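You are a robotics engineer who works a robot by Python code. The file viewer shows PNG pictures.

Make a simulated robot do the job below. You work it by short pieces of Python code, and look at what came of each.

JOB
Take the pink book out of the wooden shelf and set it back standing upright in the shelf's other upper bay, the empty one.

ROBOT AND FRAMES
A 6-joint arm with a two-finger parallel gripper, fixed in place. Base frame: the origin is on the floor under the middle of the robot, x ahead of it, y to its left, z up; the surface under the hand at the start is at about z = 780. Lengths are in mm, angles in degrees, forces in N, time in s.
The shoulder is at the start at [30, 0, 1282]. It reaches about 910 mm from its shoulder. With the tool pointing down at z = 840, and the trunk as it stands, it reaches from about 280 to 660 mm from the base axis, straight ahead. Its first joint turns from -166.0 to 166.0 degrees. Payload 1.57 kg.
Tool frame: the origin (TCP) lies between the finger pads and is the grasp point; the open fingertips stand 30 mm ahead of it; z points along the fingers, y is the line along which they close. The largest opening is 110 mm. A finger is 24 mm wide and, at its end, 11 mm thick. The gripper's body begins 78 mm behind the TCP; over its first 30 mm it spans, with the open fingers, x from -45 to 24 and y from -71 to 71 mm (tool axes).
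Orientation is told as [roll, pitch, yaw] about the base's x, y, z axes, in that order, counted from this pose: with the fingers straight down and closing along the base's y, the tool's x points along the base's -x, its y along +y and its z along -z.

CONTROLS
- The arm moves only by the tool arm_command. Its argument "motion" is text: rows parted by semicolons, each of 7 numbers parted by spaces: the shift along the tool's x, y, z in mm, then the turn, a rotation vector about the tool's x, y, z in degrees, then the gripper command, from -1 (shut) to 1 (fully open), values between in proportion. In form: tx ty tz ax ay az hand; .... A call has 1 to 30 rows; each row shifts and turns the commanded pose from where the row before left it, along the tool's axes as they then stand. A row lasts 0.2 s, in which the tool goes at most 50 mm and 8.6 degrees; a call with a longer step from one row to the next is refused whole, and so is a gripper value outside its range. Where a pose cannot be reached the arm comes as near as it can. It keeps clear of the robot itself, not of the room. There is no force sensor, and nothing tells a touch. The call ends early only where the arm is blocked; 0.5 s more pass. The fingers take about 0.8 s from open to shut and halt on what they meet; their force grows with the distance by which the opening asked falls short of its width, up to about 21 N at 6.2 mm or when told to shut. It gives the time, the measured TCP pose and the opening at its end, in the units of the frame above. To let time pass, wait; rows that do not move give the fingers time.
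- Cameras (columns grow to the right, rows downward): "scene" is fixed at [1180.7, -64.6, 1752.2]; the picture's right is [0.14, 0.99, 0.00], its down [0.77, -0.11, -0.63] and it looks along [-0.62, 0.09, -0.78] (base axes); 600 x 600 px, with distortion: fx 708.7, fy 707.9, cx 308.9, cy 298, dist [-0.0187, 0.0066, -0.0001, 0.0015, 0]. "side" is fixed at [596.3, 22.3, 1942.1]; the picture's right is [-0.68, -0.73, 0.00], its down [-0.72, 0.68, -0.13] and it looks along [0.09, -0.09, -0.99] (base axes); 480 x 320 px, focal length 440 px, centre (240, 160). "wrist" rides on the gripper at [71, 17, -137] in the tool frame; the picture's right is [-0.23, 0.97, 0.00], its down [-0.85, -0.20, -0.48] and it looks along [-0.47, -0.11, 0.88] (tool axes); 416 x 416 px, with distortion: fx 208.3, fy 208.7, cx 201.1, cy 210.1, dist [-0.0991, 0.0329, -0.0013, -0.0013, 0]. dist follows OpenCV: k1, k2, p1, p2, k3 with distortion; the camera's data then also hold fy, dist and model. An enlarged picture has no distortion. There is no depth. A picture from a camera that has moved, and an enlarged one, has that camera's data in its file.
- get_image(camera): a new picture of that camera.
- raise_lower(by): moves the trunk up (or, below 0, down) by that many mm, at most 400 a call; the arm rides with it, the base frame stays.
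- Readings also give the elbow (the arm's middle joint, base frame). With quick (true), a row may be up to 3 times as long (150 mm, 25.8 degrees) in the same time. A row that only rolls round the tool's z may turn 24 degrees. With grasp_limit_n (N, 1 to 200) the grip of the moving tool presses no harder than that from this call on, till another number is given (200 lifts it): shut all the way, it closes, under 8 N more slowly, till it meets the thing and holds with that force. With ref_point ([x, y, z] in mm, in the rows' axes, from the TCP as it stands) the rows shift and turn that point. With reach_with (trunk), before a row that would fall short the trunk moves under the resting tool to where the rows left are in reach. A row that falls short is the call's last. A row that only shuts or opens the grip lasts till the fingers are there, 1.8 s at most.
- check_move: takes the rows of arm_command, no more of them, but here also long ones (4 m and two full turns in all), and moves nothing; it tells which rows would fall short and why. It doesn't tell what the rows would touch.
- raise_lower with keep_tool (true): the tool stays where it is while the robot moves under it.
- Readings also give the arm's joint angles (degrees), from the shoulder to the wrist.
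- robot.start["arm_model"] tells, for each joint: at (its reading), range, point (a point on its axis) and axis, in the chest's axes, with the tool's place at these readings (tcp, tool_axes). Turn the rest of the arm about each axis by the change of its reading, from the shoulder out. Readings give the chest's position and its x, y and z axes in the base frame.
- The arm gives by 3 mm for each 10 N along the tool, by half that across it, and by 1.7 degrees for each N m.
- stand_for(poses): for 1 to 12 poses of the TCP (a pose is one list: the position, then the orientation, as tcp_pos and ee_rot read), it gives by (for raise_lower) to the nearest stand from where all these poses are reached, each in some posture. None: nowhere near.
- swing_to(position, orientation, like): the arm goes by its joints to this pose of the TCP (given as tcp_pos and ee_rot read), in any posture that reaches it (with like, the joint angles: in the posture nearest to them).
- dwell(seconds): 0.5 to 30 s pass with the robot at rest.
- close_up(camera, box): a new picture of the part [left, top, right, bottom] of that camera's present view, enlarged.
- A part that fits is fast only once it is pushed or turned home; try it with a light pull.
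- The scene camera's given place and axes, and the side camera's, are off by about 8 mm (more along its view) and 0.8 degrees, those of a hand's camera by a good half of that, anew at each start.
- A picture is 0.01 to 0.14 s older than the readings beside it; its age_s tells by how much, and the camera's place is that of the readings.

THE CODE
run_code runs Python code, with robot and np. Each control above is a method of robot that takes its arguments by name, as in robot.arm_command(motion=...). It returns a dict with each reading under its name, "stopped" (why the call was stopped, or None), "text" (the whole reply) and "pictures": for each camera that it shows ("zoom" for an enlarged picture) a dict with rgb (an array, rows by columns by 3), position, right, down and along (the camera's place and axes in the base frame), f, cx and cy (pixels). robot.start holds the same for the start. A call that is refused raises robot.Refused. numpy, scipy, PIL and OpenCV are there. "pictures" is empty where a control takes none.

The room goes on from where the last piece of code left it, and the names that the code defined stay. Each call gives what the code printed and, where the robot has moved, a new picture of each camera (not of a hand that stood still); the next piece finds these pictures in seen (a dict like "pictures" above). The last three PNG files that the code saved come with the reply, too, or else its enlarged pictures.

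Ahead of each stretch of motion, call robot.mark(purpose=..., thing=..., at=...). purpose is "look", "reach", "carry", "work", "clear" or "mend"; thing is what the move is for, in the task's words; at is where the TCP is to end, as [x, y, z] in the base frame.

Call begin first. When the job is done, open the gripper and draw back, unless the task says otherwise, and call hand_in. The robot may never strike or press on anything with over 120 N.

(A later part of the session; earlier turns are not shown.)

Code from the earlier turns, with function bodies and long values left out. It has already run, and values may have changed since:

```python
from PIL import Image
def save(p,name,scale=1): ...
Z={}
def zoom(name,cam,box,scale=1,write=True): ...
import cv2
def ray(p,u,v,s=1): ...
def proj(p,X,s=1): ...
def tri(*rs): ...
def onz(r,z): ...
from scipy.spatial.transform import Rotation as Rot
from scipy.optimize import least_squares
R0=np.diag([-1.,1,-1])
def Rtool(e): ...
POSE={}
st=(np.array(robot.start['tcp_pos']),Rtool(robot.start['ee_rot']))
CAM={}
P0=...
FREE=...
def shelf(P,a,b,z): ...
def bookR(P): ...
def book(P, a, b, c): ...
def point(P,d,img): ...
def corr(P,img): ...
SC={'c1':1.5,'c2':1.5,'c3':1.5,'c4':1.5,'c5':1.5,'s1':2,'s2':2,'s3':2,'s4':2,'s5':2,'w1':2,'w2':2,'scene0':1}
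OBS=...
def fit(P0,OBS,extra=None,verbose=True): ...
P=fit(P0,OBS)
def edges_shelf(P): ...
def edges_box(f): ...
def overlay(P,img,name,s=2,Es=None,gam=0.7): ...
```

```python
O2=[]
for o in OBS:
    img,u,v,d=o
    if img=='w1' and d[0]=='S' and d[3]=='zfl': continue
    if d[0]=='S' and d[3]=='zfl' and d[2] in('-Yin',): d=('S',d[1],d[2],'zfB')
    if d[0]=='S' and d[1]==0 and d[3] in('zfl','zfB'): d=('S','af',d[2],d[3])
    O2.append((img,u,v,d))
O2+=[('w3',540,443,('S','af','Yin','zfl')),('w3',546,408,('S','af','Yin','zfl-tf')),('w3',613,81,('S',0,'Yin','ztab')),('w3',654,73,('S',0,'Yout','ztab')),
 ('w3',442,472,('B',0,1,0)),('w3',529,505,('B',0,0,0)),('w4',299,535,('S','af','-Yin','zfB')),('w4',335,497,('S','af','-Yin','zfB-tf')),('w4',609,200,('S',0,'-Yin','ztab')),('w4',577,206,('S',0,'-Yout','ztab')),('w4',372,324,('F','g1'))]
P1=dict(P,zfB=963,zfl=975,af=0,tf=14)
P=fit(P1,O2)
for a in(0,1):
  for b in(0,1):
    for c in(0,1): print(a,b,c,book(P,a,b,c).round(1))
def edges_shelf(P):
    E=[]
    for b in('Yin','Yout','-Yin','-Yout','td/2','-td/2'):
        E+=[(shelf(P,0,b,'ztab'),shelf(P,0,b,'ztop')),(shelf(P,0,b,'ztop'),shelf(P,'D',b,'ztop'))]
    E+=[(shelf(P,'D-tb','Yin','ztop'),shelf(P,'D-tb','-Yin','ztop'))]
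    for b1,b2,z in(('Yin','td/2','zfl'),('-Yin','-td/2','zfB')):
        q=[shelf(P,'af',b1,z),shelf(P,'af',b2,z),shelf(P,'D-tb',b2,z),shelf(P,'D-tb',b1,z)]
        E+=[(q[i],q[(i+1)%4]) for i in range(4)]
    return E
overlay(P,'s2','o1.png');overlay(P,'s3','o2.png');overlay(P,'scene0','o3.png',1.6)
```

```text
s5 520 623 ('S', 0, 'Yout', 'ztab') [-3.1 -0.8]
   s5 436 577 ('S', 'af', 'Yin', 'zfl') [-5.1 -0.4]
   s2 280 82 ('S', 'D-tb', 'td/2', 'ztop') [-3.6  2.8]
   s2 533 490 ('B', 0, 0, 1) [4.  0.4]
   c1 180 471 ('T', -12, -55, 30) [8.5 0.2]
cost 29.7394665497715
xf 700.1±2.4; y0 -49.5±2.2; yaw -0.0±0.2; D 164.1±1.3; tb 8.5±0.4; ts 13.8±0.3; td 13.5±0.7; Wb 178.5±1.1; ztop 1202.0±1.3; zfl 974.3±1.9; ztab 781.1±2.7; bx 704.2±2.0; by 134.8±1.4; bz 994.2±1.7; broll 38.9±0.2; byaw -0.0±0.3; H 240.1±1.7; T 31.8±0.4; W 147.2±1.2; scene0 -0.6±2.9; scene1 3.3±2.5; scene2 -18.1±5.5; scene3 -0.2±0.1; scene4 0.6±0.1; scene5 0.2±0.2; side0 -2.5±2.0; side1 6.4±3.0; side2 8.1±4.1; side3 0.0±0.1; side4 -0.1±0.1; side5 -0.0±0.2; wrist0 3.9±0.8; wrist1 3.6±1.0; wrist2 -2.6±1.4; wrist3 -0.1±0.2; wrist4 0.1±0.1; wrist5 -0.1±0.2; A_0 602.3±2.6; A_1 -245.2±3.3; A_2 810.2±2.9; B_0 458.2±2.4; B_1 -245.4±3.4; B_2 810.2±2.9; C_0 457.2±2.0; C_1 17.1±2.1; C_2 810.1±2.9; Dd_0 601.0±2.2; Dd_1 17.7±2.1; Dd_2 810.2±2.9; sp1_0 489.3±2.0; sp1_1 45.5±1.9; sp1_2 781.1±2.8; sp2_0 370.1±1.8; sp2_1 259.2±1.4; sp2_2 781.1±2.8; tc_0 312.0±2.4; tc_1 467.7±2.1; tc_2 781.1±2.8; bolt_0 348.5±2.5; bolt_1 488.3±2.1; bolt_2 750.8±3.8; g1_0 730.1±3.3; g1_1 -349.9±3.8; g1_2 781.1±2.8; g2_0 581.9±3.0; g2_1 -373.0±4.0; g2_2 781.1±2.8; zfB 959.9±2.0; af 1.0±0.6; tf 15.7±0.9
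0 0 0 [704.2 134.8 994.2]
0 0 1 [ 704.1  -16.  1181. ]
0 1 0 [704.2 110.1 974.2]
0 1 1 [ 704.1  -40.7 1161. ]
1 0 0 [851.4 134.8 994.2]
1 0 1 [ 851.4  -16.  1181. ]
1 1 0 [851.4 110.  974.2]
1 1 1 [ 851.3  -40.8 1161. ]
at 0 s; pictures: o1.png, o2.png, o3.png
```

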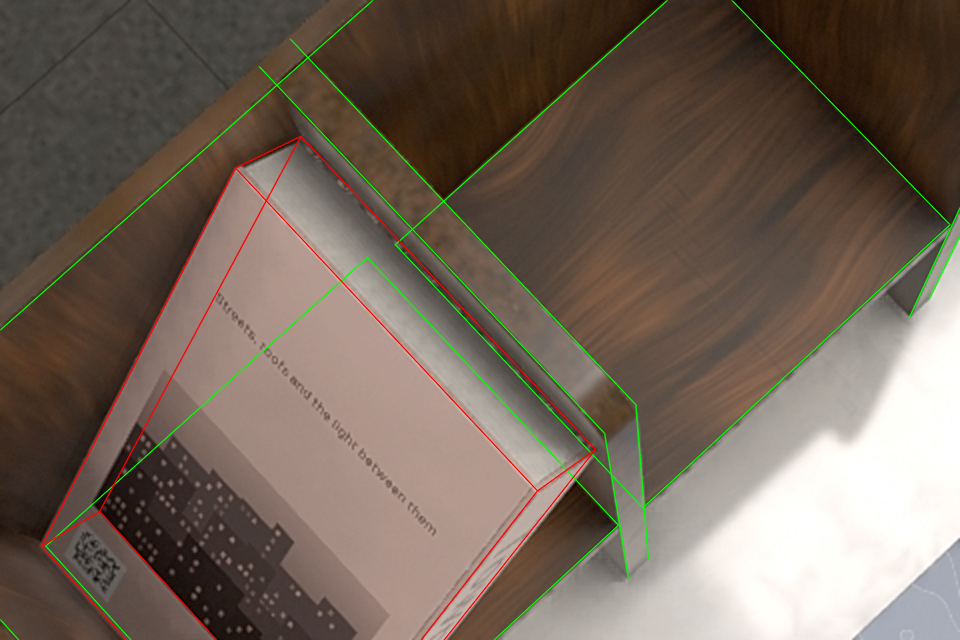

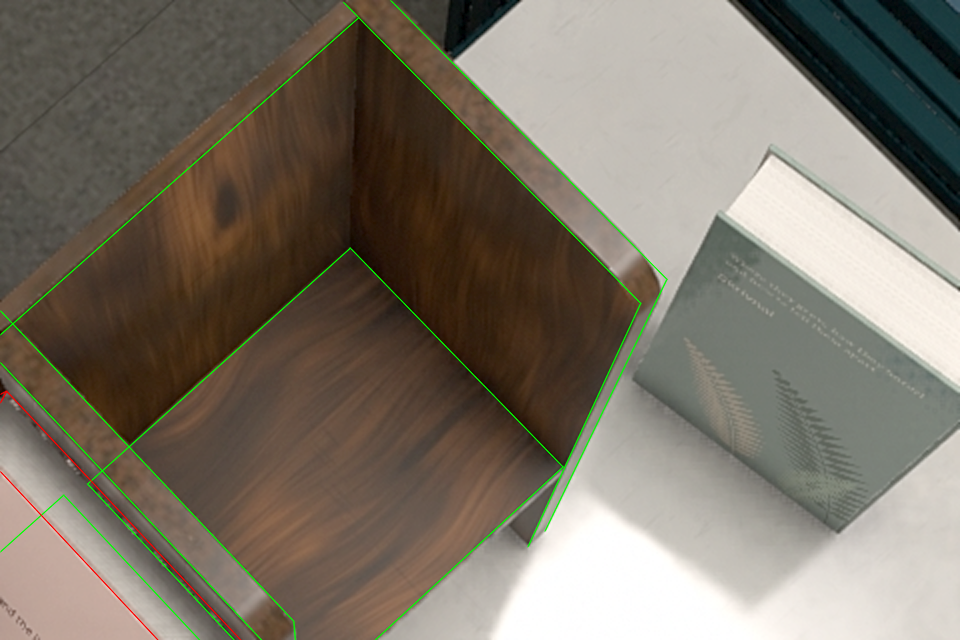

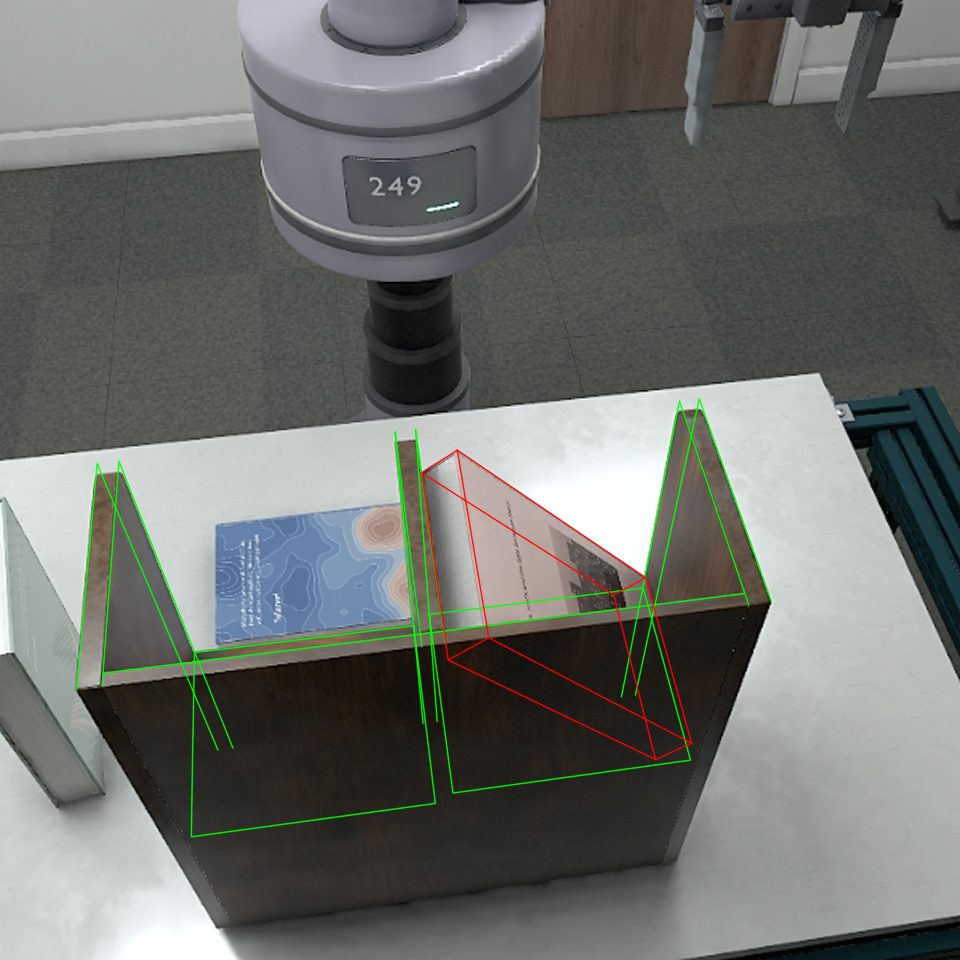

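```python
AM=robot.start['arm_model']; CH=np.array(robot.start['chest position'])
def fk(q,pts=False):
    R=np.eye(3);t=np.zeros(3);out=[]
    for i in range(7):
        ax=np.array(AM['axis'][i],float);p=np.array(AM['point'][i],float)
        out.append(R@p+t+CH)
        if np.linalg.norm(ax)<.5: continue
        Ri=Rot.from_rotvec(ax/np.linalg.norm(ax)*np.radians(q[i]-AM['at'][i])).as_matrix()
        t=t+R@(p-Ri@p);R=R@Ri
    T=(R@np.array(AM['tcp'])+t+CH,R@np.array(AM['tool_axes']).T)
    return (T,out) if pts else T
idx=[0,1,3,4,5,6]
def ik(p,R,q0):
    def f(x):
        q=np.zeros(7);q[idx]=x;pp,RR=fk(q)
        return np.r_[pp-p,300*Rot.from_matrix(RR@R.T).as_rotvec()]
    s=least_squares(f,np.array(q0)[idx],method='lm');q=np.zeros(7);q[idx]=s.x
    return q,np.linalg.norm(s.fun)
def Rh(roll,yaw=0,pitch=0):
    return Rot.from_euler('xyz',[roll,pitch,yaw],degrees=True).as_matrix()@np.array([[0,0,1.],[0,1,0],[-1,0,0]])
def eul(R): return Rot.from_matrix(R@R0.T).as_euler('xyz',degrees=True)
q0=np.array(robot.start['joint angles'])
print(fk(q0))
np.set_printoptions(precision=1,suppress=True,linewidth=150)
way=[([640,47,1078],38.9),([769,47,1078],38.9),([769,47,1090],33),([600,47,1090],33),([595,-50,1090],10),([600,-145,1090],0),([769,-145,1090],0),([769,-145,1080],0),([630,-145,1080],0)]
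for seed in([0,50,0,90,20,-80,0],[0,50,0,90,150,80,150],[0,50,0,90,-160,80,150]):
    q=np.array(seed,float);print('seed',seed)
    for p,r in way:
        q,e=ik(np.array(p),Rh(r),q);print(p,r,q,round(e,2),fk(q,True)[1][3])
print(eul(Rh(38.9)))
```

```text
(array([ 475.3688969 ,  259.73241305, 1278.60468983]), array([[-9.99999797e-01, -6.57672311e-04,  2.70861848e-04],
       [-6.57751477e-04,  9.99999786e-01, -2.92245546e-04],
       [-2.70669588e-04, -2.92453644e-04, -9.99999926e-01]]))
seed [0, 50, 0, 90, 20, -80, 0]
[640, 47, 1078] 38.9 [  -7.4   65.     0.   113.7   41.8 -107.6   73.1] 0.0 [ 353.6   41.5 1393.9]
[769, 47, 1078] 38.9 [ -5.5  72.    0.   84.3  28.2 -78.5  58.7] 0.0 [ 366.    31.8 1353.4]
[769, 47, 1090] 33 [ -5.5  70.2   0.   85.6  28.  -77.8  52.5] 0.0 [ 363.6   31.5 1364. ]
[600, 47, 1090] 33 [  -8.3   62.4    0.   122.5   47.2 -116.4   72.6] 0.0 [ 347.5   45.7 1408.7]
[595, -50, 1090] 10 [   8.7   62.3    0.   123.3   30.8 -117.6   48.7] 0.0 [ 347.1  -49.1 1408.8]
[600, -145, 1090] 0 [  23.8   62.7    0.   117.4   11.5 -109.6   35.3] 0.0 [ 324.2 -130.4 1406.9]
[769, -145, 1090] 0 [ 16.2  71.9   0.   80.5   2.8 -74.9  29.3] 0.0 [ 354.   -94.8 1353.8]
[769, -145, 1080] 0 [ 16.2  73.4   0.   79.4   3.  -75.4  29.3] 0.0 [ 355.7  -95.3 1345. ]
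[630, -145, 1080] 0 [  22.    65.1    0.   110.9   10.7 -104.3   34.3] 0.0 [ 332.7 -122.9 1393.4]
seed [0, 50, 0, 90, 150, 80, 150]
[640, 47, 1078] 38.9 [ -7.3  65.    0.  113.7 153.  107.7 184.4] 0.0 [ 353.7   41.3 1393.9]
[769, 47, 1078] 38.9 [ -5.4  72.    0.   84.3 163.7  78.5 194.3] 0.0 [ 366.    31.6 1353.4]
[769, 47, 1090] 33 [ -5.4  70.2   0.   85.6 164.   77.8 188.6] 0.0 [ 363.6   31.4 1364. ]
[600, 47, 1090] 33 [ -8.2  62.4   0.  122.5 149.4 116.4 174.8] 0.0 [ 347.5   45.5 1408.7]
[595, -50, 1090] 10 [  8.8  62.3   0.  123.3 131.6 117.6 149.6] 0.0 [ 347.1  -49.3 1408.8]
[600, -145, 1090] 0 [ 23.9  62.7   0.  117.4 120.8 109.6 144.6] 0.0 [ 324.2 -130.5 1406.8]
[769, -145, 1090] 0 [ 16.3  71.9   0.   80.5 140.8  74.9 167.4] 0.0 [ 354.   -94.9 1353.8]
[769, -145, 1080] 0 [ 16.3  73.4   0.   79.4 140.7  75.4 167.1] 0.0 [ 355.7  -95.4 1344.9]
[630, -145, 1080] 0 [ 22.1  65.1   0.  110.9 125.1 104.3 148.8] 0.0 [ 332.6 -123.  1393.4]
seed [0, 50, 0, 90, -160, 80, 150]
[640, 47, 1078] 38.9 [  -7.3   65.     0.   113.7 -207.   107.7  184.4] 0.0 [ 353.7   41.3 1393.9]
[769, 47, 1078] 38.9 [  -5.4   72.     0.    84.3 -196.3   78.5  194.3] 0.0 [ 366.    31.6 1353.4]
[769, 47, 1090] 33 [  -5.4   70.2    0.    85.6 -196.    77.8  188.6] 0.0 [ 363.6   31.4 1364. ]
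[600, 47, 1090] 33 [  -8.2   62.4    0.   122.5 -210.6  116.4  174.8] 0.0 [ 347.5   45.5 1408.7]
[595, -50, 1090] 10 [   8.8   62.3    0.   123.3 -228.4  117.6  149.6] 0.0 [ 347.1  -49.3 1408.8]
[600, -145, 1090] 0 [  23.9   62.7    0.   117.4 -239.2  109.6  144.6] 0.0 [ 324.2 -130.5 1406.8]
[769, -145, 1090] 0 [  16.3   71.9    0.    80.5 -219.2   74.9  167.4] 0.0 [ 354.   -94.9 1353.8]
[769, -145, 1080] 0 [  16.3   73.4    0.    79.4 -219.3   75.4  167.1] 0.0 [ 355.7  -95.4 1344.9]
[630, -145, 1080] 0 [  22.1   65.1    0.   110.9 -234.9  104.3  148.8] 0.0 [ 332.6 -123.  1393.4]
[ 90.  -51.1 -90. ]
at 0 s; pictures: none, as the robot has not moved
```

```python
np.set_printoptions(precision=1,suppress=True,linewidth=150,formatter={'float':lambda x:f'{x:.1f}'})
pre=np.array([625,47,1078.]);Rg=Rh(38.9)
qpre,e=ik(pre,Rg,[0,50,0,90,20,-80,0]);print(qpre)
G=np.array([[sx*12,sy*66,30] for sx in(-1,1) for sy in(-1,1)]+[[x,y,-78] for x in(-45,24) for y in(-71,71)]+[[95,17,-120]])
for s in np.linspace(0,1,16):
    q=q0+(qpre-q0)*s;p,R=fk(q);W=p+G@R.T
    print(round(s,2),p,R[:,2]*100,'maxx',W[:,0].max().round(),'minz',W[:,2].min().round())
print(robot.stand_for(poses=[list(map(float,p))+list(map(float,eul(Rh(r)))) for p,r in way])['text'])
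```

```text
[-7.7 64.7 0.0 116.6 43.9 -111.3 75.3]
0.0 [475.4 259.7 1278.6] [0.0 -0.0 -100.0] maxx 520.0 minz 1249.0
0.07 [508.7 261.0 1243.1] [8.7 4.1 -99.5] maxx 548.0 minz 1209.0
0.13 [539.8 262.0 1210.1] [17.5 8.8 -98.1] maxx 573.0 minz 1172.0
0.2 [568.9 261.5 1180.3] [26.7 13.6 -95.4] maxx 597.0 minz 1138.0
0.27 [595.7 258.2 1154.0] [36.1 17.7 -91.6] maxx 625.0 minz 1107.0
0.33 [620.1 251.3 1131.5] [45.6 20.9 -86.5] maxx 654.0 minz 1081.0
0.4 [641.6 240.1 1112.7] [55.2 22.5 -80.3] maxx 680.0 minz 1058.0
0.47 [659.6 224.2 1097.6] [64.4 22.6 -73.1] maxx 701.0 minz 1040.0
0.53 [673.4 204.1 1086.1] [73.1 21.0 -65.0] maxx 717.0 minz 1026.0
0.6 [682.4 180.3 1078.0] [80.8 18.0 -56.1] maxx 728.0 minz 1016.0
0.67 [686.0 154.2 1072.9] [87.3 13.9 -46.7] maxx 731.0 minz 1011.0
0.73 [683.9 127.2 1070.7] [92.4 9.4 -37.0] maxx 728.0 minz 1009.0
0.8 [676.2 101.3 1070.8] [96.1 5.2 -27.1] maxx 718.0 minz 1010.0
0.87 [663.3 78.3 1072.6] [98.5 1.8 -17.4] maxx 701.0 minz 1015.0
0.93 [645.9 59.7 1075.4] [99.7 -0.1 -8.2] maxx 680.0 minz 1017.0
1.0 [625.0 47.0 1078.0] [100.0 0.0 0.0] maxx 655.0 minz 1015.0
solution.py:74: UserWarning: Gimbal lock detected. Setting third angle to zero since it is not possible to uniquely determine all angles.
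by: -100.0
at 0 s; pictures: scene, wrist, side
```

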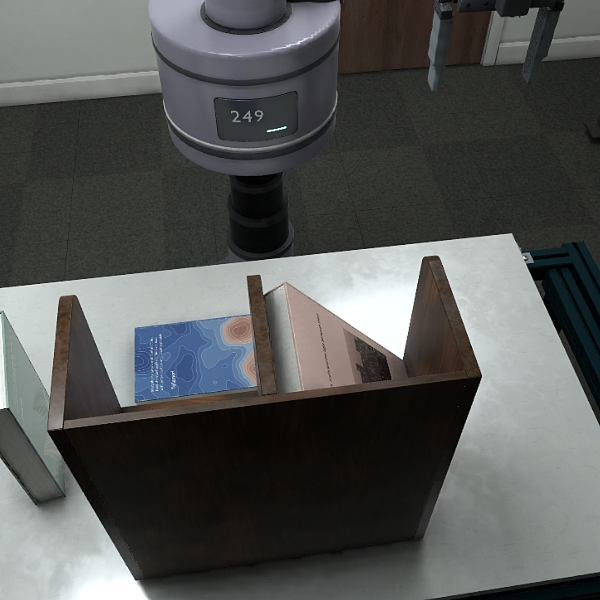

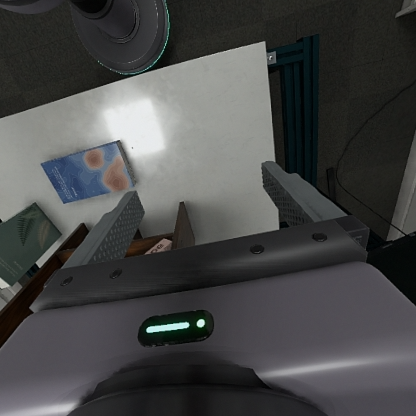

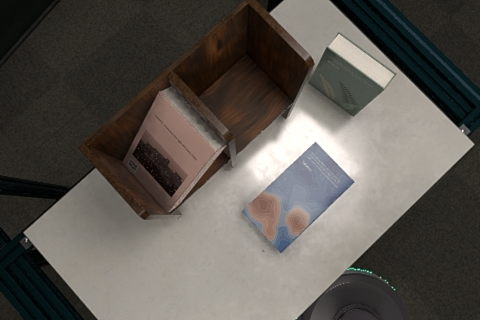

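```python
import warnings; warnings.filterwarnings('ignore')
def pose(p,R): return list(map(float,p))+list(map(float,eul(R)))
for p,r in way: print(p,r,robot.stand_for(poses=[pose(p,Rh(r))])['text'])
def rows_from(path,p0,R0_,grips):
    out=[];p,R=np.array(p0,float),R0_
    for (pp,RR),g in zip(path,grips):
        t=R.T@(np.array(pp)-p);a=np.degrees(Rot.from_matrix(R.T@RR).as_rotvec())
        out.append(' '.join(f'{v:.3f}' for v in list(t)+list(a)+[g]));p,R=np.array(pp,float),RR
    return '; '.join(out)
def slerp(Ra,Rb,s): return Ra@Rot.from_rotvec(s*Rot.from_matrix(Ra.T@Rb).as_rotvec()).as_matrix()
path=[(st[0]+(pre-st[0])*s,slerp(st[1],Rg,s)) for s in np.linspace(0,1,15)[1:]]
r=robot.check_move(motion=rows_from(path,*st,[1]*14));print(r)
q=q0.copy()
for p,R in path:
    q,e=ik(p,R,q);print(p,q,round(e,1))
```

```text
[640, 47, 1078] 38.9 by: 0.0
[769, 47, 1078] 38.9 by: -100.0
[769, 47, 1090] 33 by: 0.0
[600, 47, 1090] 33 by: 0.0
[595, -50, 1090] 10 by: 0.0
[600, -145, 1090] 0 by: 0.0
[769, -145, 1090] 0 by: -100.0
[769, -145, 1080] 0 by: -100.0
[630, -145, 1080] 0 by: 0.0
{'stopped': None, 'text': "would fall short: row 6, 7, 8, 9, 10, 11, 12, 13, 14 (row 6: the arm can't take that pose from this posture; short by 6.0 mm and 2.0 degrees; another posture of the arm reaches the last pose; with reach_with the robot looks for a place from which the rows are in reach)", 'would fall short': "row 6, 7, 8, 9, 10, 11, 12, 13, 14 (row 6: the arm can't take that pose from this posture; short by 6.0 mm and 2.0 degrees; another posture of the arm reaches the last pose; with reach_with the robot looks for a place from which the rows are in reach)", 'pictures': {}}
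[486.8 245.6 1265.6] [-28.9 25.4 0.0 83.7 -22.7 75.9 10.4] 0.0
[497.5 230.3 1251.1] [-27.4 22.2 0.0 92.3 -19.5 61.6 16.7] 0.0
[508.1 215.1 1236.7] [-25.8 19.9 0.0 100.1 -17.4 47.4 23.3] 0.0
[518.7 199.8 1222.3] [-24.1 18.5 0.0 107.2 -17.0 33.2 31.1] 0.0
[529.3 184.5 1207.9] [-22.5 18.3 0.0 113.6 -21.5 19.1 43.6] 0.0
[540.0 169.2 1193.4] [-20.7 19.2 0.0 119.1 -62.7 6.8 91.8] 0.0
[550.6 153.9 1179.0] [-18.9 21.4 0.0 123.7 -156.0 13.6 182.5] 0.0
[561.2 138.7 1164.6] [-17.1 25.1 0.0 127.1 -173.8 28.6 193.7] 0.0
[571.9 123.4 1150.1] [-15.3 30.1 0.0 129.2 -182.2 44.1 194.9] 0.0
[582.5 108.1 1135.7] [-13.6 36.2 0.0 129.8 -188.5 59.6 193.7] 0.0
[593.1 92.8 1121.3] [-11.9 43.0 0.0 128.9 -194.1 74.4 191.5] 0.0
[603.7 77.6 1106.9] [-10.4 50.3 0.0 126.3 -199.3 88.2 188.7] 0.0
[614.4 62.3 1092.4] [-8.9 57.6 0.0 122.1 -204.2 100.5 185.8] 0.0
[625.0 47.0 1078.0] [-7.7 64.7 0.0 116.6 -208.5 111.3 182.9] 0.0
at 0 s; pictures: scene, wrist, side
```

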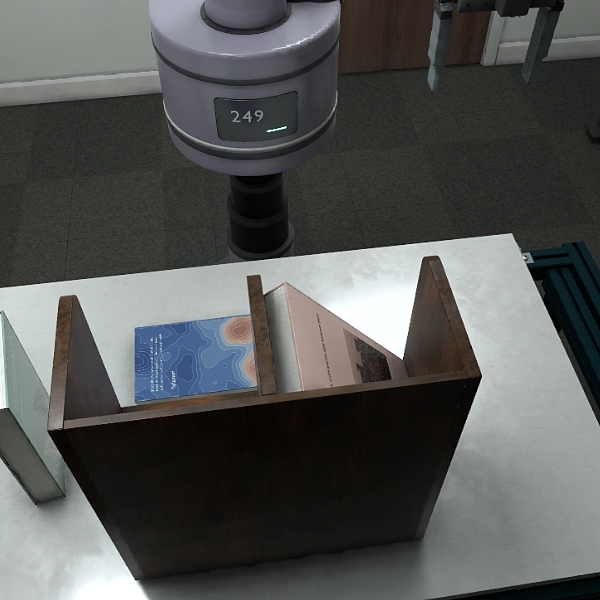

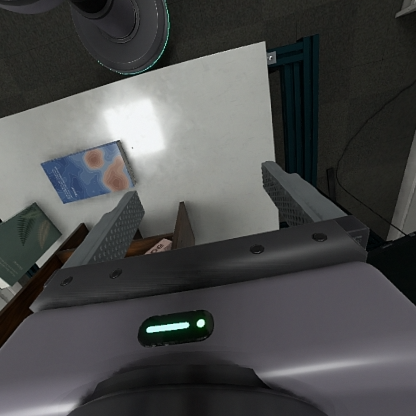

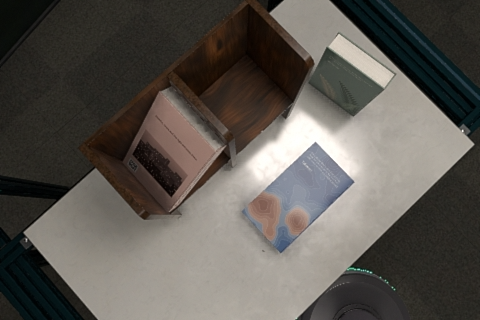

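```python
def plan_first(qs,p_end,R_end,n=20):
    ps,Rs=fk(qs)
    qe,e=ik(p_end,R_end,[0,50,0,90,20,-80,40])
    out=[];q=np.array(qs,float)
    for i in range(1,n+1):
        t=i/n; s=0.5*t+0.5*(3*t*t-2*t**3)
        w=qs+(qe-qs)*s; pt=ps+(p_end-ps)*s
        def f(x):
            qq=w.copy();qq[[0,1,3]]=x;return fk(qq)[0]-pt
        x=least_squares(f,q[[0,1,3]],method='lm').x;q=w.copy();q[[0,1,3]]=x
        out.append((q.copy(),)+fk(q))
    return out
for dz in(120,160):
    up=np.array([0,0,dz])
    print('trunk',-dz,robot.stand_for(poses=[pose(np.array(p)+up,Rh(r)) for p,r in way])['text'])
    q=np.array([0,50,0,90,20,-80,0.])
    for p,r in way:
        q,e=ik(np.array(p)+up,Rh(r),q);print('  ',p,r,q)
    pl=plan_first(q0,np.array([640,47,1078.])+up,Rg)
    Rp=st[1]
    for q,p,R in pl:
        W=p+G@R.T; print(q,p-up,'maxx',W[:,0].max().round(),'step',round(np.degrees(Rot.from_matrix(Rp.T@R).magnitude()),1));Rp=R
    path=[(p,R) for q,p,R in pl]+[(np.array(p)+up,Rh(r)) for p,r in way[1:]]
    print(robot.check_move(motion=rows_from(path,*st,[1]*len(path)))['text'])
```

```text
trunk -120 by: 0.0
   [640, 47, 1078] 38.9 [-7.4 44.8 0.0 123.0 35.4 -93.1 65.1]
   [769, 47, 1078] 38.9 [-5.5 54.9 0.0 93.6 25.4 -68.9 54.5]
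   [769, 47, 1090] 33 [-5.5 53.4 0.0 94.1 25.0 -67.6 48.0]
   [600, 47, 1090] 33 [-8.3 40.6 0.0 131.5 38.6 -98.8 62.1]
   [595, -50, 1090] 10 [8.7 40.4 0.0 132.5 21.9 -99.7 41.8]
   [600, -145, 1090] 0 [23.8 42.0 0.0 126.1 4.2 -94.7 33.4]
   [769, -145, 1090] 0 [16.2 55.4 0.0 89.1 -1.7 -65.8 29.2]
   [769, -145, 1080] 0 [16.2 56.7 0.0 88.7 -1.2 -66.8 29.2]
   [630, -145, 1080] 0 [22.0 45.3 0.0 120.0 4.4 -91.2 32.7]
[-29.6 27.6 0.0 78.1 -25.0 85.2 5.3] [480.1 253.6 1156.3] maxx 522.0 step 2.5
[-28.6 25.5 0.0 82.0 -22.8 78.8 7.4] [485.9 246.1 1153.4] maxx 525.0 step 3.3
[-27.4 23.3 0.0 86.6 -20.2 71.2 10.0] [492.7 237.3 1150.1] maxx 527.0 step 4.0
[-26.0 21.0 0.0 91.5 -17.3 62.6 12.9] [500.4 227.4 1146.4] maxx 530.0 step 4.7
[-24.4 18.8 0.0 96.6 -14.2 53.2 16.0] [508.8 216.5 1142.2] maxx 534.0 step 5.3
[-22.7 16.9 0.0 101.8 -10.8 43.1 19.4] [517.8 204.8 1137.8] maxx 547.0 step 5.8
[-21.0 15.4 0.0 106.9 -7.2 32.5 23.0] [527.4 192.5 1133.1] maxx 560.0 step 6.2
[-19.3 14.5 0.0 111.7 -3.4 21.5 26.7] [537.3 179.7 1128.3] maxx 573.0 step 6.4
[-17.7 14.4 0.0 116.1 0.4 10.2 30.5] [547.4 166.6 1123.3] maxx 587.0 step 6.5
[-16.3 15.0 0.0 119.9 4.3 -1.3 34.3] [557.7 153.4 1118.3] maxx 599.0 step 6.5
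[-15.1 16.4 0.0 123.0 8.2 -12.7 38.2] [568.0 140.1 1113.3] maxx 611.0 step 6.3
[-14.0 18.5 0.0 125.4 12.0 -24.1 42.0] [578.1 127.0 1108.3] maxx 622.0 step 6.0
[-13.1 21.2 0.0 127.1 15.7 -35.1 45.7] [588.0 114.2 1103.5] maxx 632.0 step 5.7
[-12.2 24.5 0.0 128.0 19.3 -45.7 49.2] [597.5 101.9 1098.8] maxx 640.0 step 5.4
[-11.4 28.1 0.0 128.2 22.7 -55.8 52.6] [606.6 90.2 1094.4] maxx 648.0 step 5.0
[-10.5 31.8 0.0 127.9 25.9 -65.2 55.8] [615.0 79.3 1090.3] maxx 654.0 step 4.7
[-9.7 35.5 0.0 127.0 28.8 -73.7 58.6] [622.7 69.4 1086.5] maxx 660.0 step 4.4
[-8.9 39.0 0.0 125.8 31.4 -81.3 61.2] [629.5 60.6 1083.2] maxx 664.0 step 4.0
[-8.1 42.1 0.0 124.4 33.6 -87.8 63.4] [635.3 53.1 1080.3] maxx 667.0 step 3.5
[-7.4 44.8 0.0 123.0 35.4 -93.1 65.1] [640.0 47.0 1078.0] maxx 670.0 step 2.9
every row is in reach
trunk -160 by: 0.0
   [640, 47, 1078] 38.9 [-7.4 38.1 0.0 124.5 32.9 -86.4 61.8]
   [769, 47, 1078] 38.9 [-5.5 49.8 0.0 94.9 24.2 -64.3 52.5]
   [769, 47, 1090] 33 [-5.5 48.3 0.0 95.2 23.8 -62.8 45.9]
   [600, 47, 1090] 33 [-8.3 33.3 0.0 132.8 35.5 -90.9 57.9]
   [595, -50, 1090] 10 [8.7 33.0 0.0 133.7 18.3 -91.7 39.3]
   [600, -145, 1090] 0 [23.8 35.2 0.0 127.3 1.0 -88.1 33.1]
   [769, -145, 1090] 0 [16.2 50.5 0.0 90.3 -4.0 -61.5 29.4]
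   [769, -145, 1080] 0 [16.2 51.7 0.0 90.1 -3.4 -62.6 29.4]
   [630, -145, 1080] 0 [22.0 38.9 0.0 121.4 1.5 -85.2 32.4]
[-29.6 27.5 0.0 77.9 -25.1 85.4 5.2] [480.1 253.6 1117.4] maxx 522.0 step 2.5
[-28.6 25.4 0.0 81.8 -23.0 79.2 7.2] [485.9 246.1 1116.0] maxx 524.0 step 3.3
[-27.4 23.1 0.0 86.1 -20.5 71.9 9.6] [492.7 237.3 1114.3] maxx 527.0 step 4.0
[-26.0 20.6 0.0 90.9 -17.7 63.6 12.4] [500.4 227.4 1112.4] maxx 530.0 step 4.7
[-24.4 18.3 0.0 95.9 -14.7 54.6 15.3] [508.8 216.5 1110.4] maxx 534.0 step 5.2
[-22.7 16.2 0.0 100.9 -11.4 44.9 18.5] [517.8 204.8 1108.1] maxx 546.0 step 5.7
[-21.0 14.5 0.0 105.9 -7.9 34.6 21.9] [527.4 192.5 1105.8] maxx 559.0 step 6.1
[-19.3 13.3 0.0 110.6 -4.4 24.0 25.4] [537.3 179.7 1103.3] maxx 573.0 step 6.4
[-17.7 12.7 0.0 114.9 -0.7 13.1 29.0] [547.4 166.6 1100.8] maxx 586.0 step 6.5
[-16.2 12.9 0.0 118.7 3.1 2.0 32.6] [557.7 153.4 1098.3] maxx 598.0 step 6.4
[-14.9 13.8 0.0 121.9 6.8 -9.0 36.3] [568.0 140.1 1095.8] maxx 610.0 step 6.3
[-13.8 15.4 0.0 124.5 10.5 -19.9 39.9] [578.1 127.0 1093.3] maxx 621.0 step 6.0
[-12.8 17.6 0.0 126.3 14.0 -30.5 43.4] [588.0 114.2 1090.8] maxx 630.0 step 5.7
[-11.9 20.3 0.0 127.5 17.5 -40.8 46.7] [597.5 101.9 1088.5] maxx 639.0 step 5.4
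[-11.1 23.4 0.0 128.0 20.8 -50.5 49.9] [606.6 90.2 1086.2] maxx 647.0 step 5.0
[-10.3 26.6 0.0 127.9 23.8 -59.5 52.9] [615.0 79.3 1084.2] maxx 653.0 step 4.7
[-9.5 29.8 0.0 127.4 26.6 -67.8 55.6] [622.7 69.4 1082.3] maxx 659.0 step 4.3
[-8.7 32.9 0.0 126.6 29.1 -75.1 58.0] [629.5 60.6 1080.6] maxx 664.0 step 3.9
[-8.0 35.7 0.0 125.5 31.2 -81.4 60.1] [635.3 53.1 1079.2] maxx 667.0 step 3.4
[-7.4 38.1 0.0 124.5 32.9 -86.4 61.8] [640.0 47.0 1078.0] maxx 670.0 step 2.8
every row is in reach
at 0 s; pictures: scene, wrist, side
```

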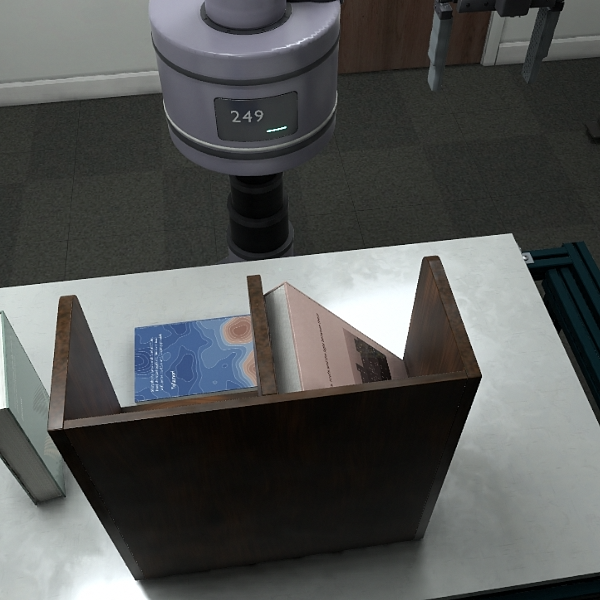

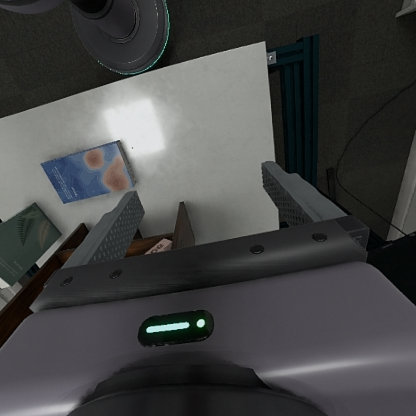

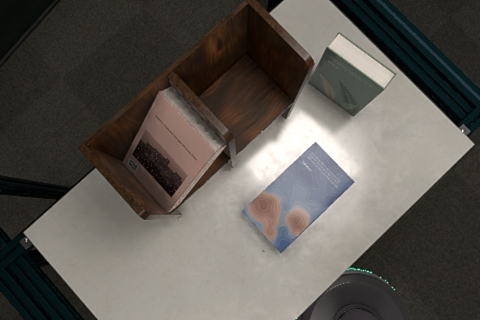

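```python
def state(r): return np.array(r['tcp_pos']),Rtool(r['ee_rot'])
robot.mark(purpose='reach',thing='pink book',at=[769,47,1078])
r=robot.raise_lower(by=-120);print(r['text'])
cur=state(r); up=CH-np.array(r['chest position'])
pl=plan_first(np.array(r['joint angles']),np.array([640,47,1078.])+up,Rg)
path=[(p-up,R) for q,p,R in pl]
m=rows_from(path,*cur,np.linspace(1,0.4,len(path)))
c=robot.check_move(motion=m);print(c['text'])
if c['text'].startswith('every row'):
    r=robot.arm_command(motion=m);print(r['text'],r['stopped']);cur=state(r)
```

```text
t: 2.0
tcp_pos: [476.3, 260.4, 1158.2]
ee_rot: [0.0, -0.1, -0.1]
width: 110.2
joint angles: [-30.3, 29.4, 0.0, 75.0, -26.6, 90.2, 3.7]
elbow: [201.2, 101.7, 1445.5]
trunk travel left (down, up): [-155.0, 435.0]
chest position: [-0.2, -0.5, 1163.1]
chest axes: [[1.0, 0.0, -0.0001], [0.0, 1.0, 0.0], [0.0001, 0.0, 1.0]]
every row is in reach
t: 6.9
tcp_pos: [640.2, 47.9, 1079.1]
ee_rot: [90.0, -51.0, -90.0]
width: 81.8
joint angles: [-7.5, 45.1, 0.0, 123.0, 35.6, -93.4, 65.5]
elbow: [296.3, 35.7, 1380.3]
joints allow a turn about the tool's z of: [100.0, -230.0]
trunk travel left (down, up): [-155.0, 435.0]
chest position: [-0.3, -0.5, 1163.0]
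chest axes: [[1.0, 0.0, 0.0], [0.0, 1.0, 0.0], [0.0, 0.0, 1.0]] None
at 7 s; pictures: scene, wrist, side
```

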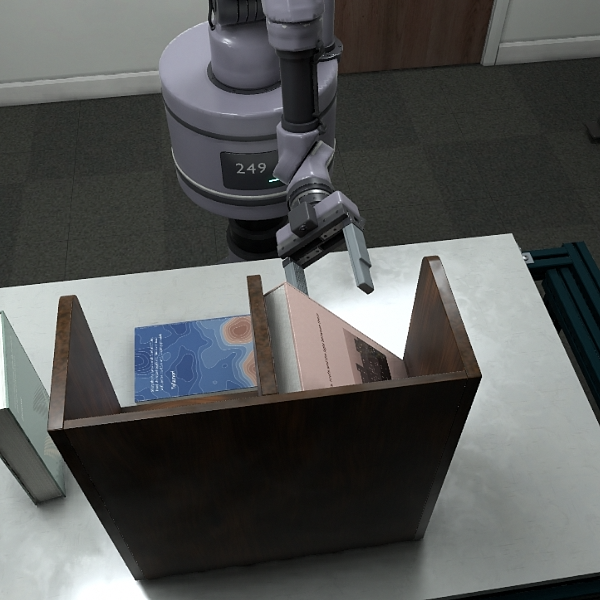

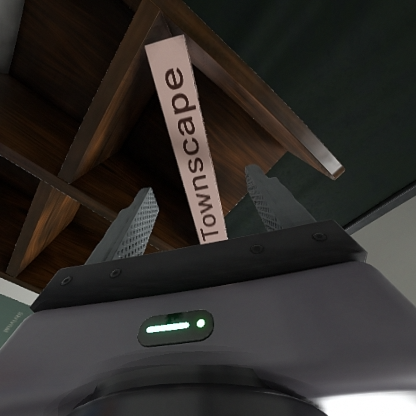

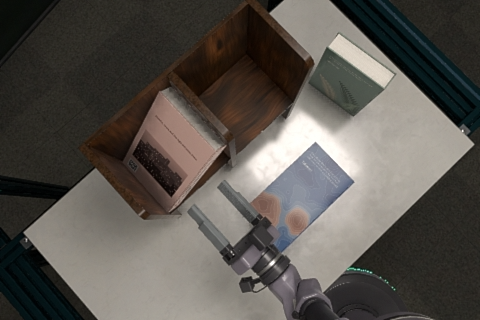

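```python
def reg(name,cam,box=None,s=2,write=False):
    if box is None: Z[name]=robot.get_image(camera=cam)['pictures'][cam]
    else: Z[name]=robot.close_up(camera=cam,box=box)['pictures']['zoom']
    CAM[name]=cam;POSE[name]=cur;SC[name]=s
    if write: 
        im=cv2.resize(Z[name]['rgb'],None,fx=s,fy=s,interpolation=cv2.INTER_CUBIC)
        Image.fromarray((255*(im/255.)**0.7).astype(np.uint8)).save(name+'.png')
def edges_fingers(pose_,w):
    p,R=pose_;E=[]
    for sg in(-1,1): E+=edges_box(lambda a,b,c:p+R@np.array([-12+24*a,sg*(w/2+11*b),30-30*c]))
    return E
def ov(img,name,w,s=None):
    overlay(P,img,name,s or SC[img],[(edges_shelf(P),(0,255,0)),(edges_box(lambda a,b,c:book(P,a,b,c)),(255,0,0)),(edges_fingers(POSE[img],w),(0,200,255))])
reg('w5','wrist',None,2.4);reg('s6','side',[160,160,280,270]);reg('c6','scene',[260,200,400,340],1.5)
ov('w5','o1.png',81.8);ov('s6','o2.png',81.8);ov('c6','o3.png',81.8)
```

```text
at 7 s; pictures: o1.png, o2.png, o3.png
```

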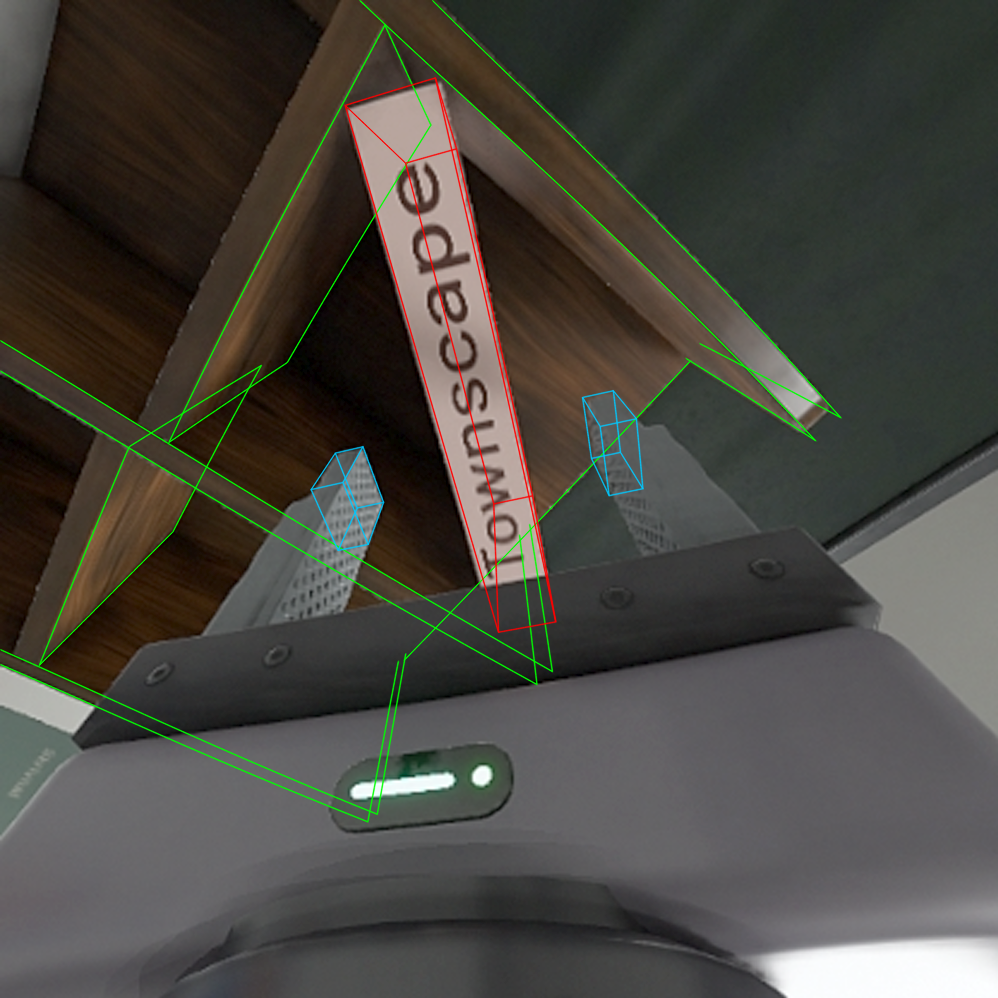

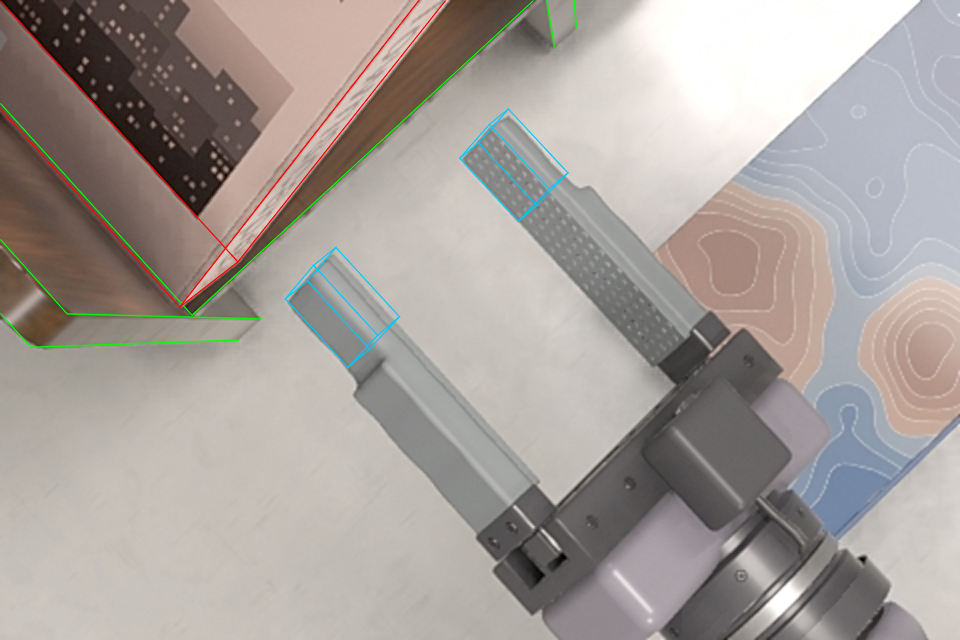

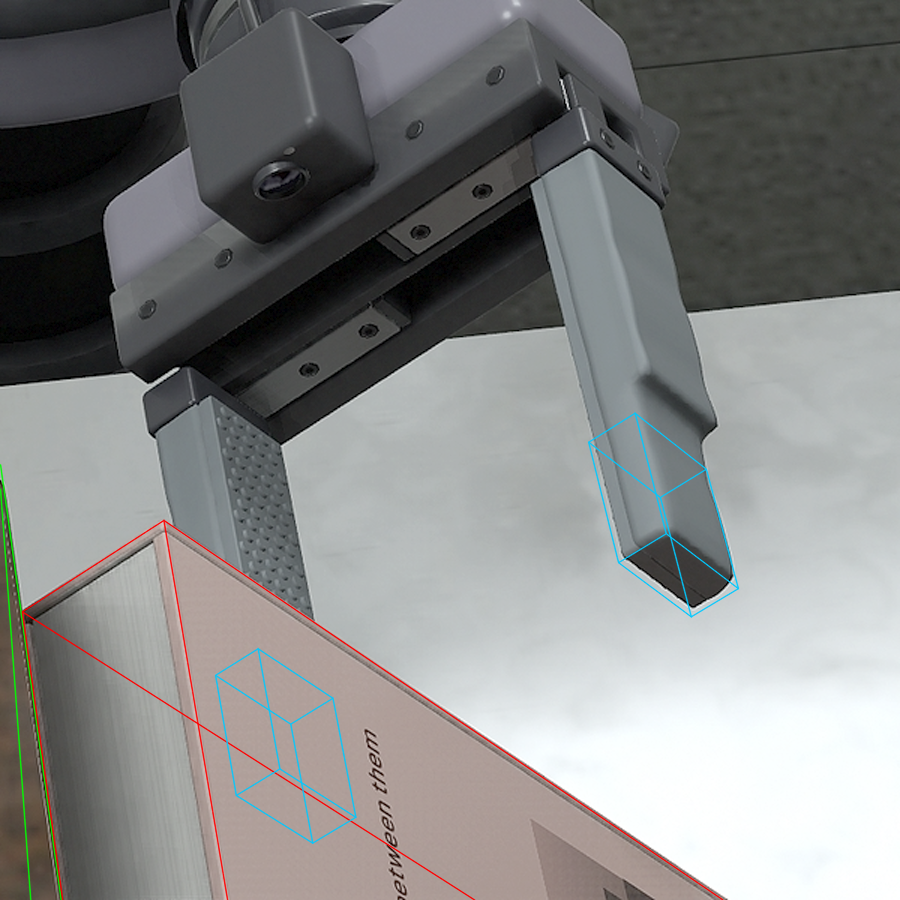

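```python
O2+=[('w5',346,107,('B',0,1,0)),('w5',441,81,('B',0,0,0)),('s6',463,157,('T',-12,-40.9,30)),('s6',289,300,('T',-12,51.9,30))]
P=fit(P,O2,verbose=False)
Cb=book(P,.5,.5,.5);print(Cb,P['broll'],P['bx'],P['zfl'],P['zfB'],P['y0'])
Rg=Rh(P['broll']); pg=np.array([P['bx']+62,Cb[1],Cb[2]])
def ease(n): 
    t=np.arange(1,n+1)/n; return 0.35*t+0.65*(3*t*t-2*t**3)
path=[(cur[0]+(pg-cur[0])*s,slerp(cur[1],Rg,s)) for s in ease(8)]
grips=list(np.linspace(0.38,0.1,8))
path+=[(pg,Rg)];grips+=[-1]
robot.mark(purpose='reach',thing='pink book',at=[float(v) for v in pg])
r=robot.arm_command(motion=rows_from(path,*cur,grips));print(r['text'],r['stopped']);cur=state(r)
```

```text
[780.9 45.3 1077.8] 38.944764751844325 706.7420297285498 973.8301901827813 959.8021546414623 -51.89023990794874
t: 9.9
tcp_pos: [768.1, 46.4, 1077.0]
ee_rot: [89.8, -51.0, -90.0]
width: 33.9
joint angles: [-5.3, 55.3, 0.0, 93.6, 25.3, -69.3, 54.9]
elbow: [333.6, 28.4, 1329.5]
joints allow a turn about the tool's z of: [110.0, -220.0]
trunk travel left (down, up): [-155.0, 435.0]
chest position: [-0.5, -0.2, 1163.0]
chest axes: [[1.0, 0.0, 0.0002], [0.0, 1.0, -0.0003], [-0.0002, 0.0003, 1.0]] None
at 10 s; pictures: scene, wrist, side
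```

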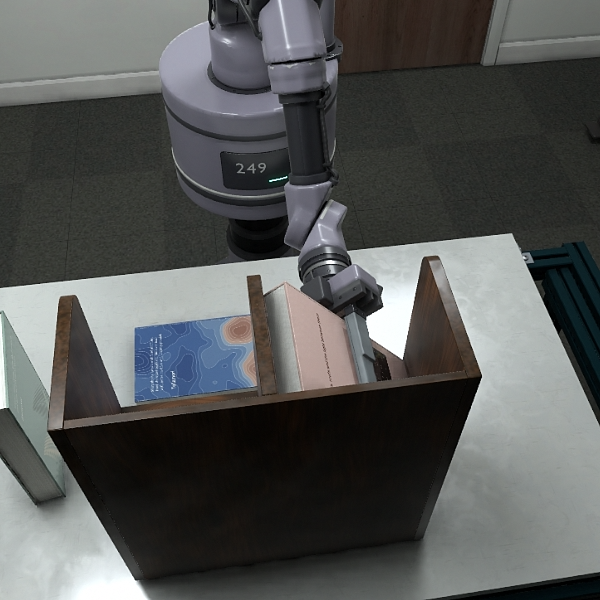

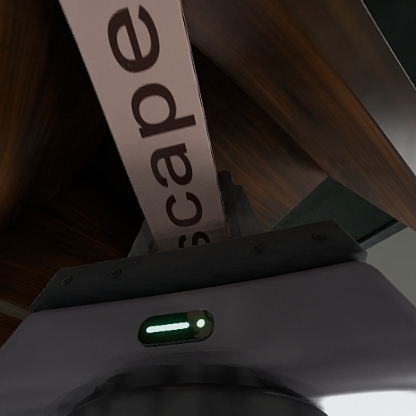

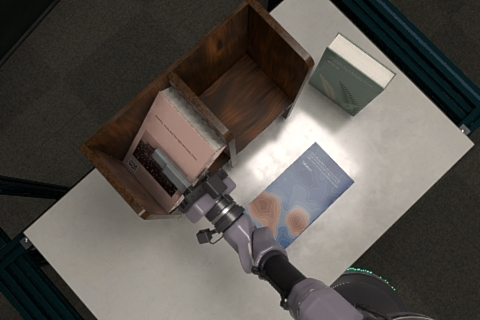

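```python
from scipy.interpolate import PchipInterpolator
grasp=cur
reg('w6','wrist',None,2.4);reg('s7','side',[130,80,280,230]);reg('c7','scene',[250,260,410,420],1.5)
print({k:round(P[k],1) for k in('xf','y0','yaw','D','tb','td','Wb','zfl','zfB','H','W','T','byaw')})
corners=np.array([book(P,a,b,c) for a in(0,1) for b in(0,1) for c in(0,1)])
BT=(corners-grasp[0])@grasp[1];print(BT)
Bp=np.array([book(P,a,b,c) for a in np.linspace(0,1,9) for b in(0,1) for c in np.linspace(0,1,25)]);Bp=(Bp-grasp[0])@grasp[1]
def boxes(P):
    x0,x1=P['xf'],P['xf']+P['D'];y=P['y0'];h=P['td']/2;Yi=h+P['Wb'];Yo=Yi+P['ts']
    return {'div':([x0,y-h,780],[x1,y+h,P['ztop']]),'wall+':([x0,y+Yi,780],[x1,y+Yo,P['ztop']]),'wall-':([x0,y-Yo,780],[x1,y-Yi,P['ztop']]),
     'flA':([x0,y,P['zfl']-15],[x1,y+Yi,P['zfl']]),'flB':([x0,y-Yi,P['zfB']-15],[x1,y,P['zfB']]),'back':([x1-P['tb'],y-Yo,780],[x1,y+Yo,P['ztop']])}
def clear(p,R,pts):
    W=p+pts@R.T;o={}
    for k,(lo,hi) in boxes(P).items():
        d=np.maximum(np.array(lo)-W,W-np.array(hi));s=np.where((d>0).any(1),np.linalg.norm(np.maximum(d,0),axis=1),d.max(1));o[k]=int(round(s.min()))
    return o
yB=P['y0']-P['td']/2-P['Wb']/2;print('yB',yB)
x0,y0_,z0=grasp[0]
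K=np.array([[0,x0,y0_,z0,38.95],[2,x0-1,y0_,z0+9,36.3],[4,x0-12,y0_,z0+20,31.5],[7,x0-68,y0_,z0+28,22],[10,x0-140,y0_-4,z0+30,12],[12,x0-170,y0_-24,z0+28,7],[15,x0-178,-55,z0+21,2],[18,x0-176,-124,z0+15,0],[21,x0-166,yB,z0+13,0]])
sp=PchipInterpolator(K[:,0],K[:,1:])
path=[(v[:3],Rh(v[3])) for v in sp(np.arange(1,22))]
for (p,R) in path: print(p,clear(p,R,Bp))
m=rows_from(path,*cur,[-1]*len(path));print(robot.check_move(motion=m)['text'])
ov('w6','o1.png',33.9);ov('s7','o2.png',33.9)
```

```text
{'xf': np.float64(703.2), 'y0': np.float64(-51.9), 'yaw': np.float64(0.1), 'D': np.float64(164.7), 'tb': np.float64(8.6), 'td': np.float64(13.6), 'Wb': np.float64(179.3), 'zfl': np.float64(973.8), 'zfB': np.float64(959.8), 'H': np.float64(241.3), 'W': np.float64(148.1), 'T': np.float64(32.0), 'byaw': np.float64(0.1)}
[[119.3 15.2 -61.4]
 [-122.0 15.4 -61.2]
 [119.2 -16.8 -61.3]
 [-122.1 -16.5 -61.0]
 [119.4 15.9 86.7]
 [-121.9 16.1 86.9]
 [119.4 -16.1 86.8]
 [-121.9 -15.8 87.1]]
yB -148.3532000446518
[767.8 46.4 1081.3] {'div': 4, 'wall+': 2, 'wall-': 196, 'flA': 3, 'flB': 135, 'back': 4}
[767.1 46.4 1086.0] {'div': 6, 'wall+': 4, 'wall-': 199, 'flA': 6, 'flB': 137, 'back': 5}
[763.4 46.4 1091.8] {'div': 9, 'wall+': 8, 'wall-': 202, 'flA': 10, 'flB': 139, 'back': 9}
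[756.1 46.4 1097.0] {'div': 14, 'wall+': 12, 'wall-': 207, 'flA': 13, 'flB': 139, 'back': 16}
[742.6 46.4 1100.5] {'div': 19, 'wall+': 17, 'wall-': 212, 'flA': 14, 'flB': 137, 'back': 30}
[722.1 46.4 1103.3] {'div': 25, 'wall+': 22, 'wall-': 218, 'flA': 15, 'flB': 134, 'back': 50}
[700.1 46.4 1105.0] {'div': 32, 'wall+': 28, 'wall-': 224, 'flA': 14, 'flB': 129, 'back': 72}
[676.1 45.9 1106.0] {'div': 39, 'wall+': 35, 'wall-': 230, 'flA': 14, 'flB': 123, 'back': 96}
[650.2 44.5 1106.7] {'div': 46, 'wall+': 43, 'wall-': 236, 'flA': 13, 'flB': 115, 'back': 122}
[628.1 42.4 1107.0] {'div': 50, 'wall+': 51, 'wall-': 240, 'flA': 13, 'flB': 107, 'back': 144}
[609.7 35.3 1106.3] {'div': 48, 'wall+': 64, 'wall-': 239, 'flA': 14, 'flB': 95, 'back': 163}
[598.1 22.4 1105.0] {'div': 43, 'wall+': 84, 'wall-': 232, 'flA': 21, 'flB': 79, 'back': 174}
[593.9 1.5 1103.1] {'div': 31, 'wall+': 109, 'wall-': 215, 'flA': 24, 'flB': 58, 'back': 178}
[591.1 -27.2 1100.5] {'div': 25, 'wall+': 141, 'wall-': 190, 'flA': 26, 'flB': 36, 'back': 181}
[590.1 -55.0 1098.0] {'div': 26, 'wall+': 171, 'wall-': 165, 'flA': 27, 'flB': 32, 'back': 182}
[590.4 -81.0 1095.7] {'div': 27, 'wall+': 199, 'wall-': 142, 'flA': 29, 'flB': 31, 'back': 182}
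[591.1 -106.2 1093.5] {'div': 40, 'wall+': 225, 'wall-': 118, 'flA': 46, 'flB': 29, 'back': 181}
[592.1 -124.0 1092.0] {'div': 55, 'wall+': 243, 'wall-': 101, 'flA': 61, 'flB': 28, 'back': 180}
[594.1 -135.5 1091.0] {'div': 65, 'wall+': 255, 'wall-': 89, 'flA': 71, 'flB': 25, 'back': 178}
[597.7 -144.4 1090.3] {'div': 72, 'wall+': 263, 'wall-': 80, 'flA': 79, 'flB': 22, 'back': 175}
[602.1 -148.4 1090.0] {'div': 75, 'wall+': 267, 'wall-': 75, 'flA': 82, 'flB': 18, 'back': 170}
every row is in reach
at 10 s; pictures: scene, wrist, side, o1.png, o2.png
```

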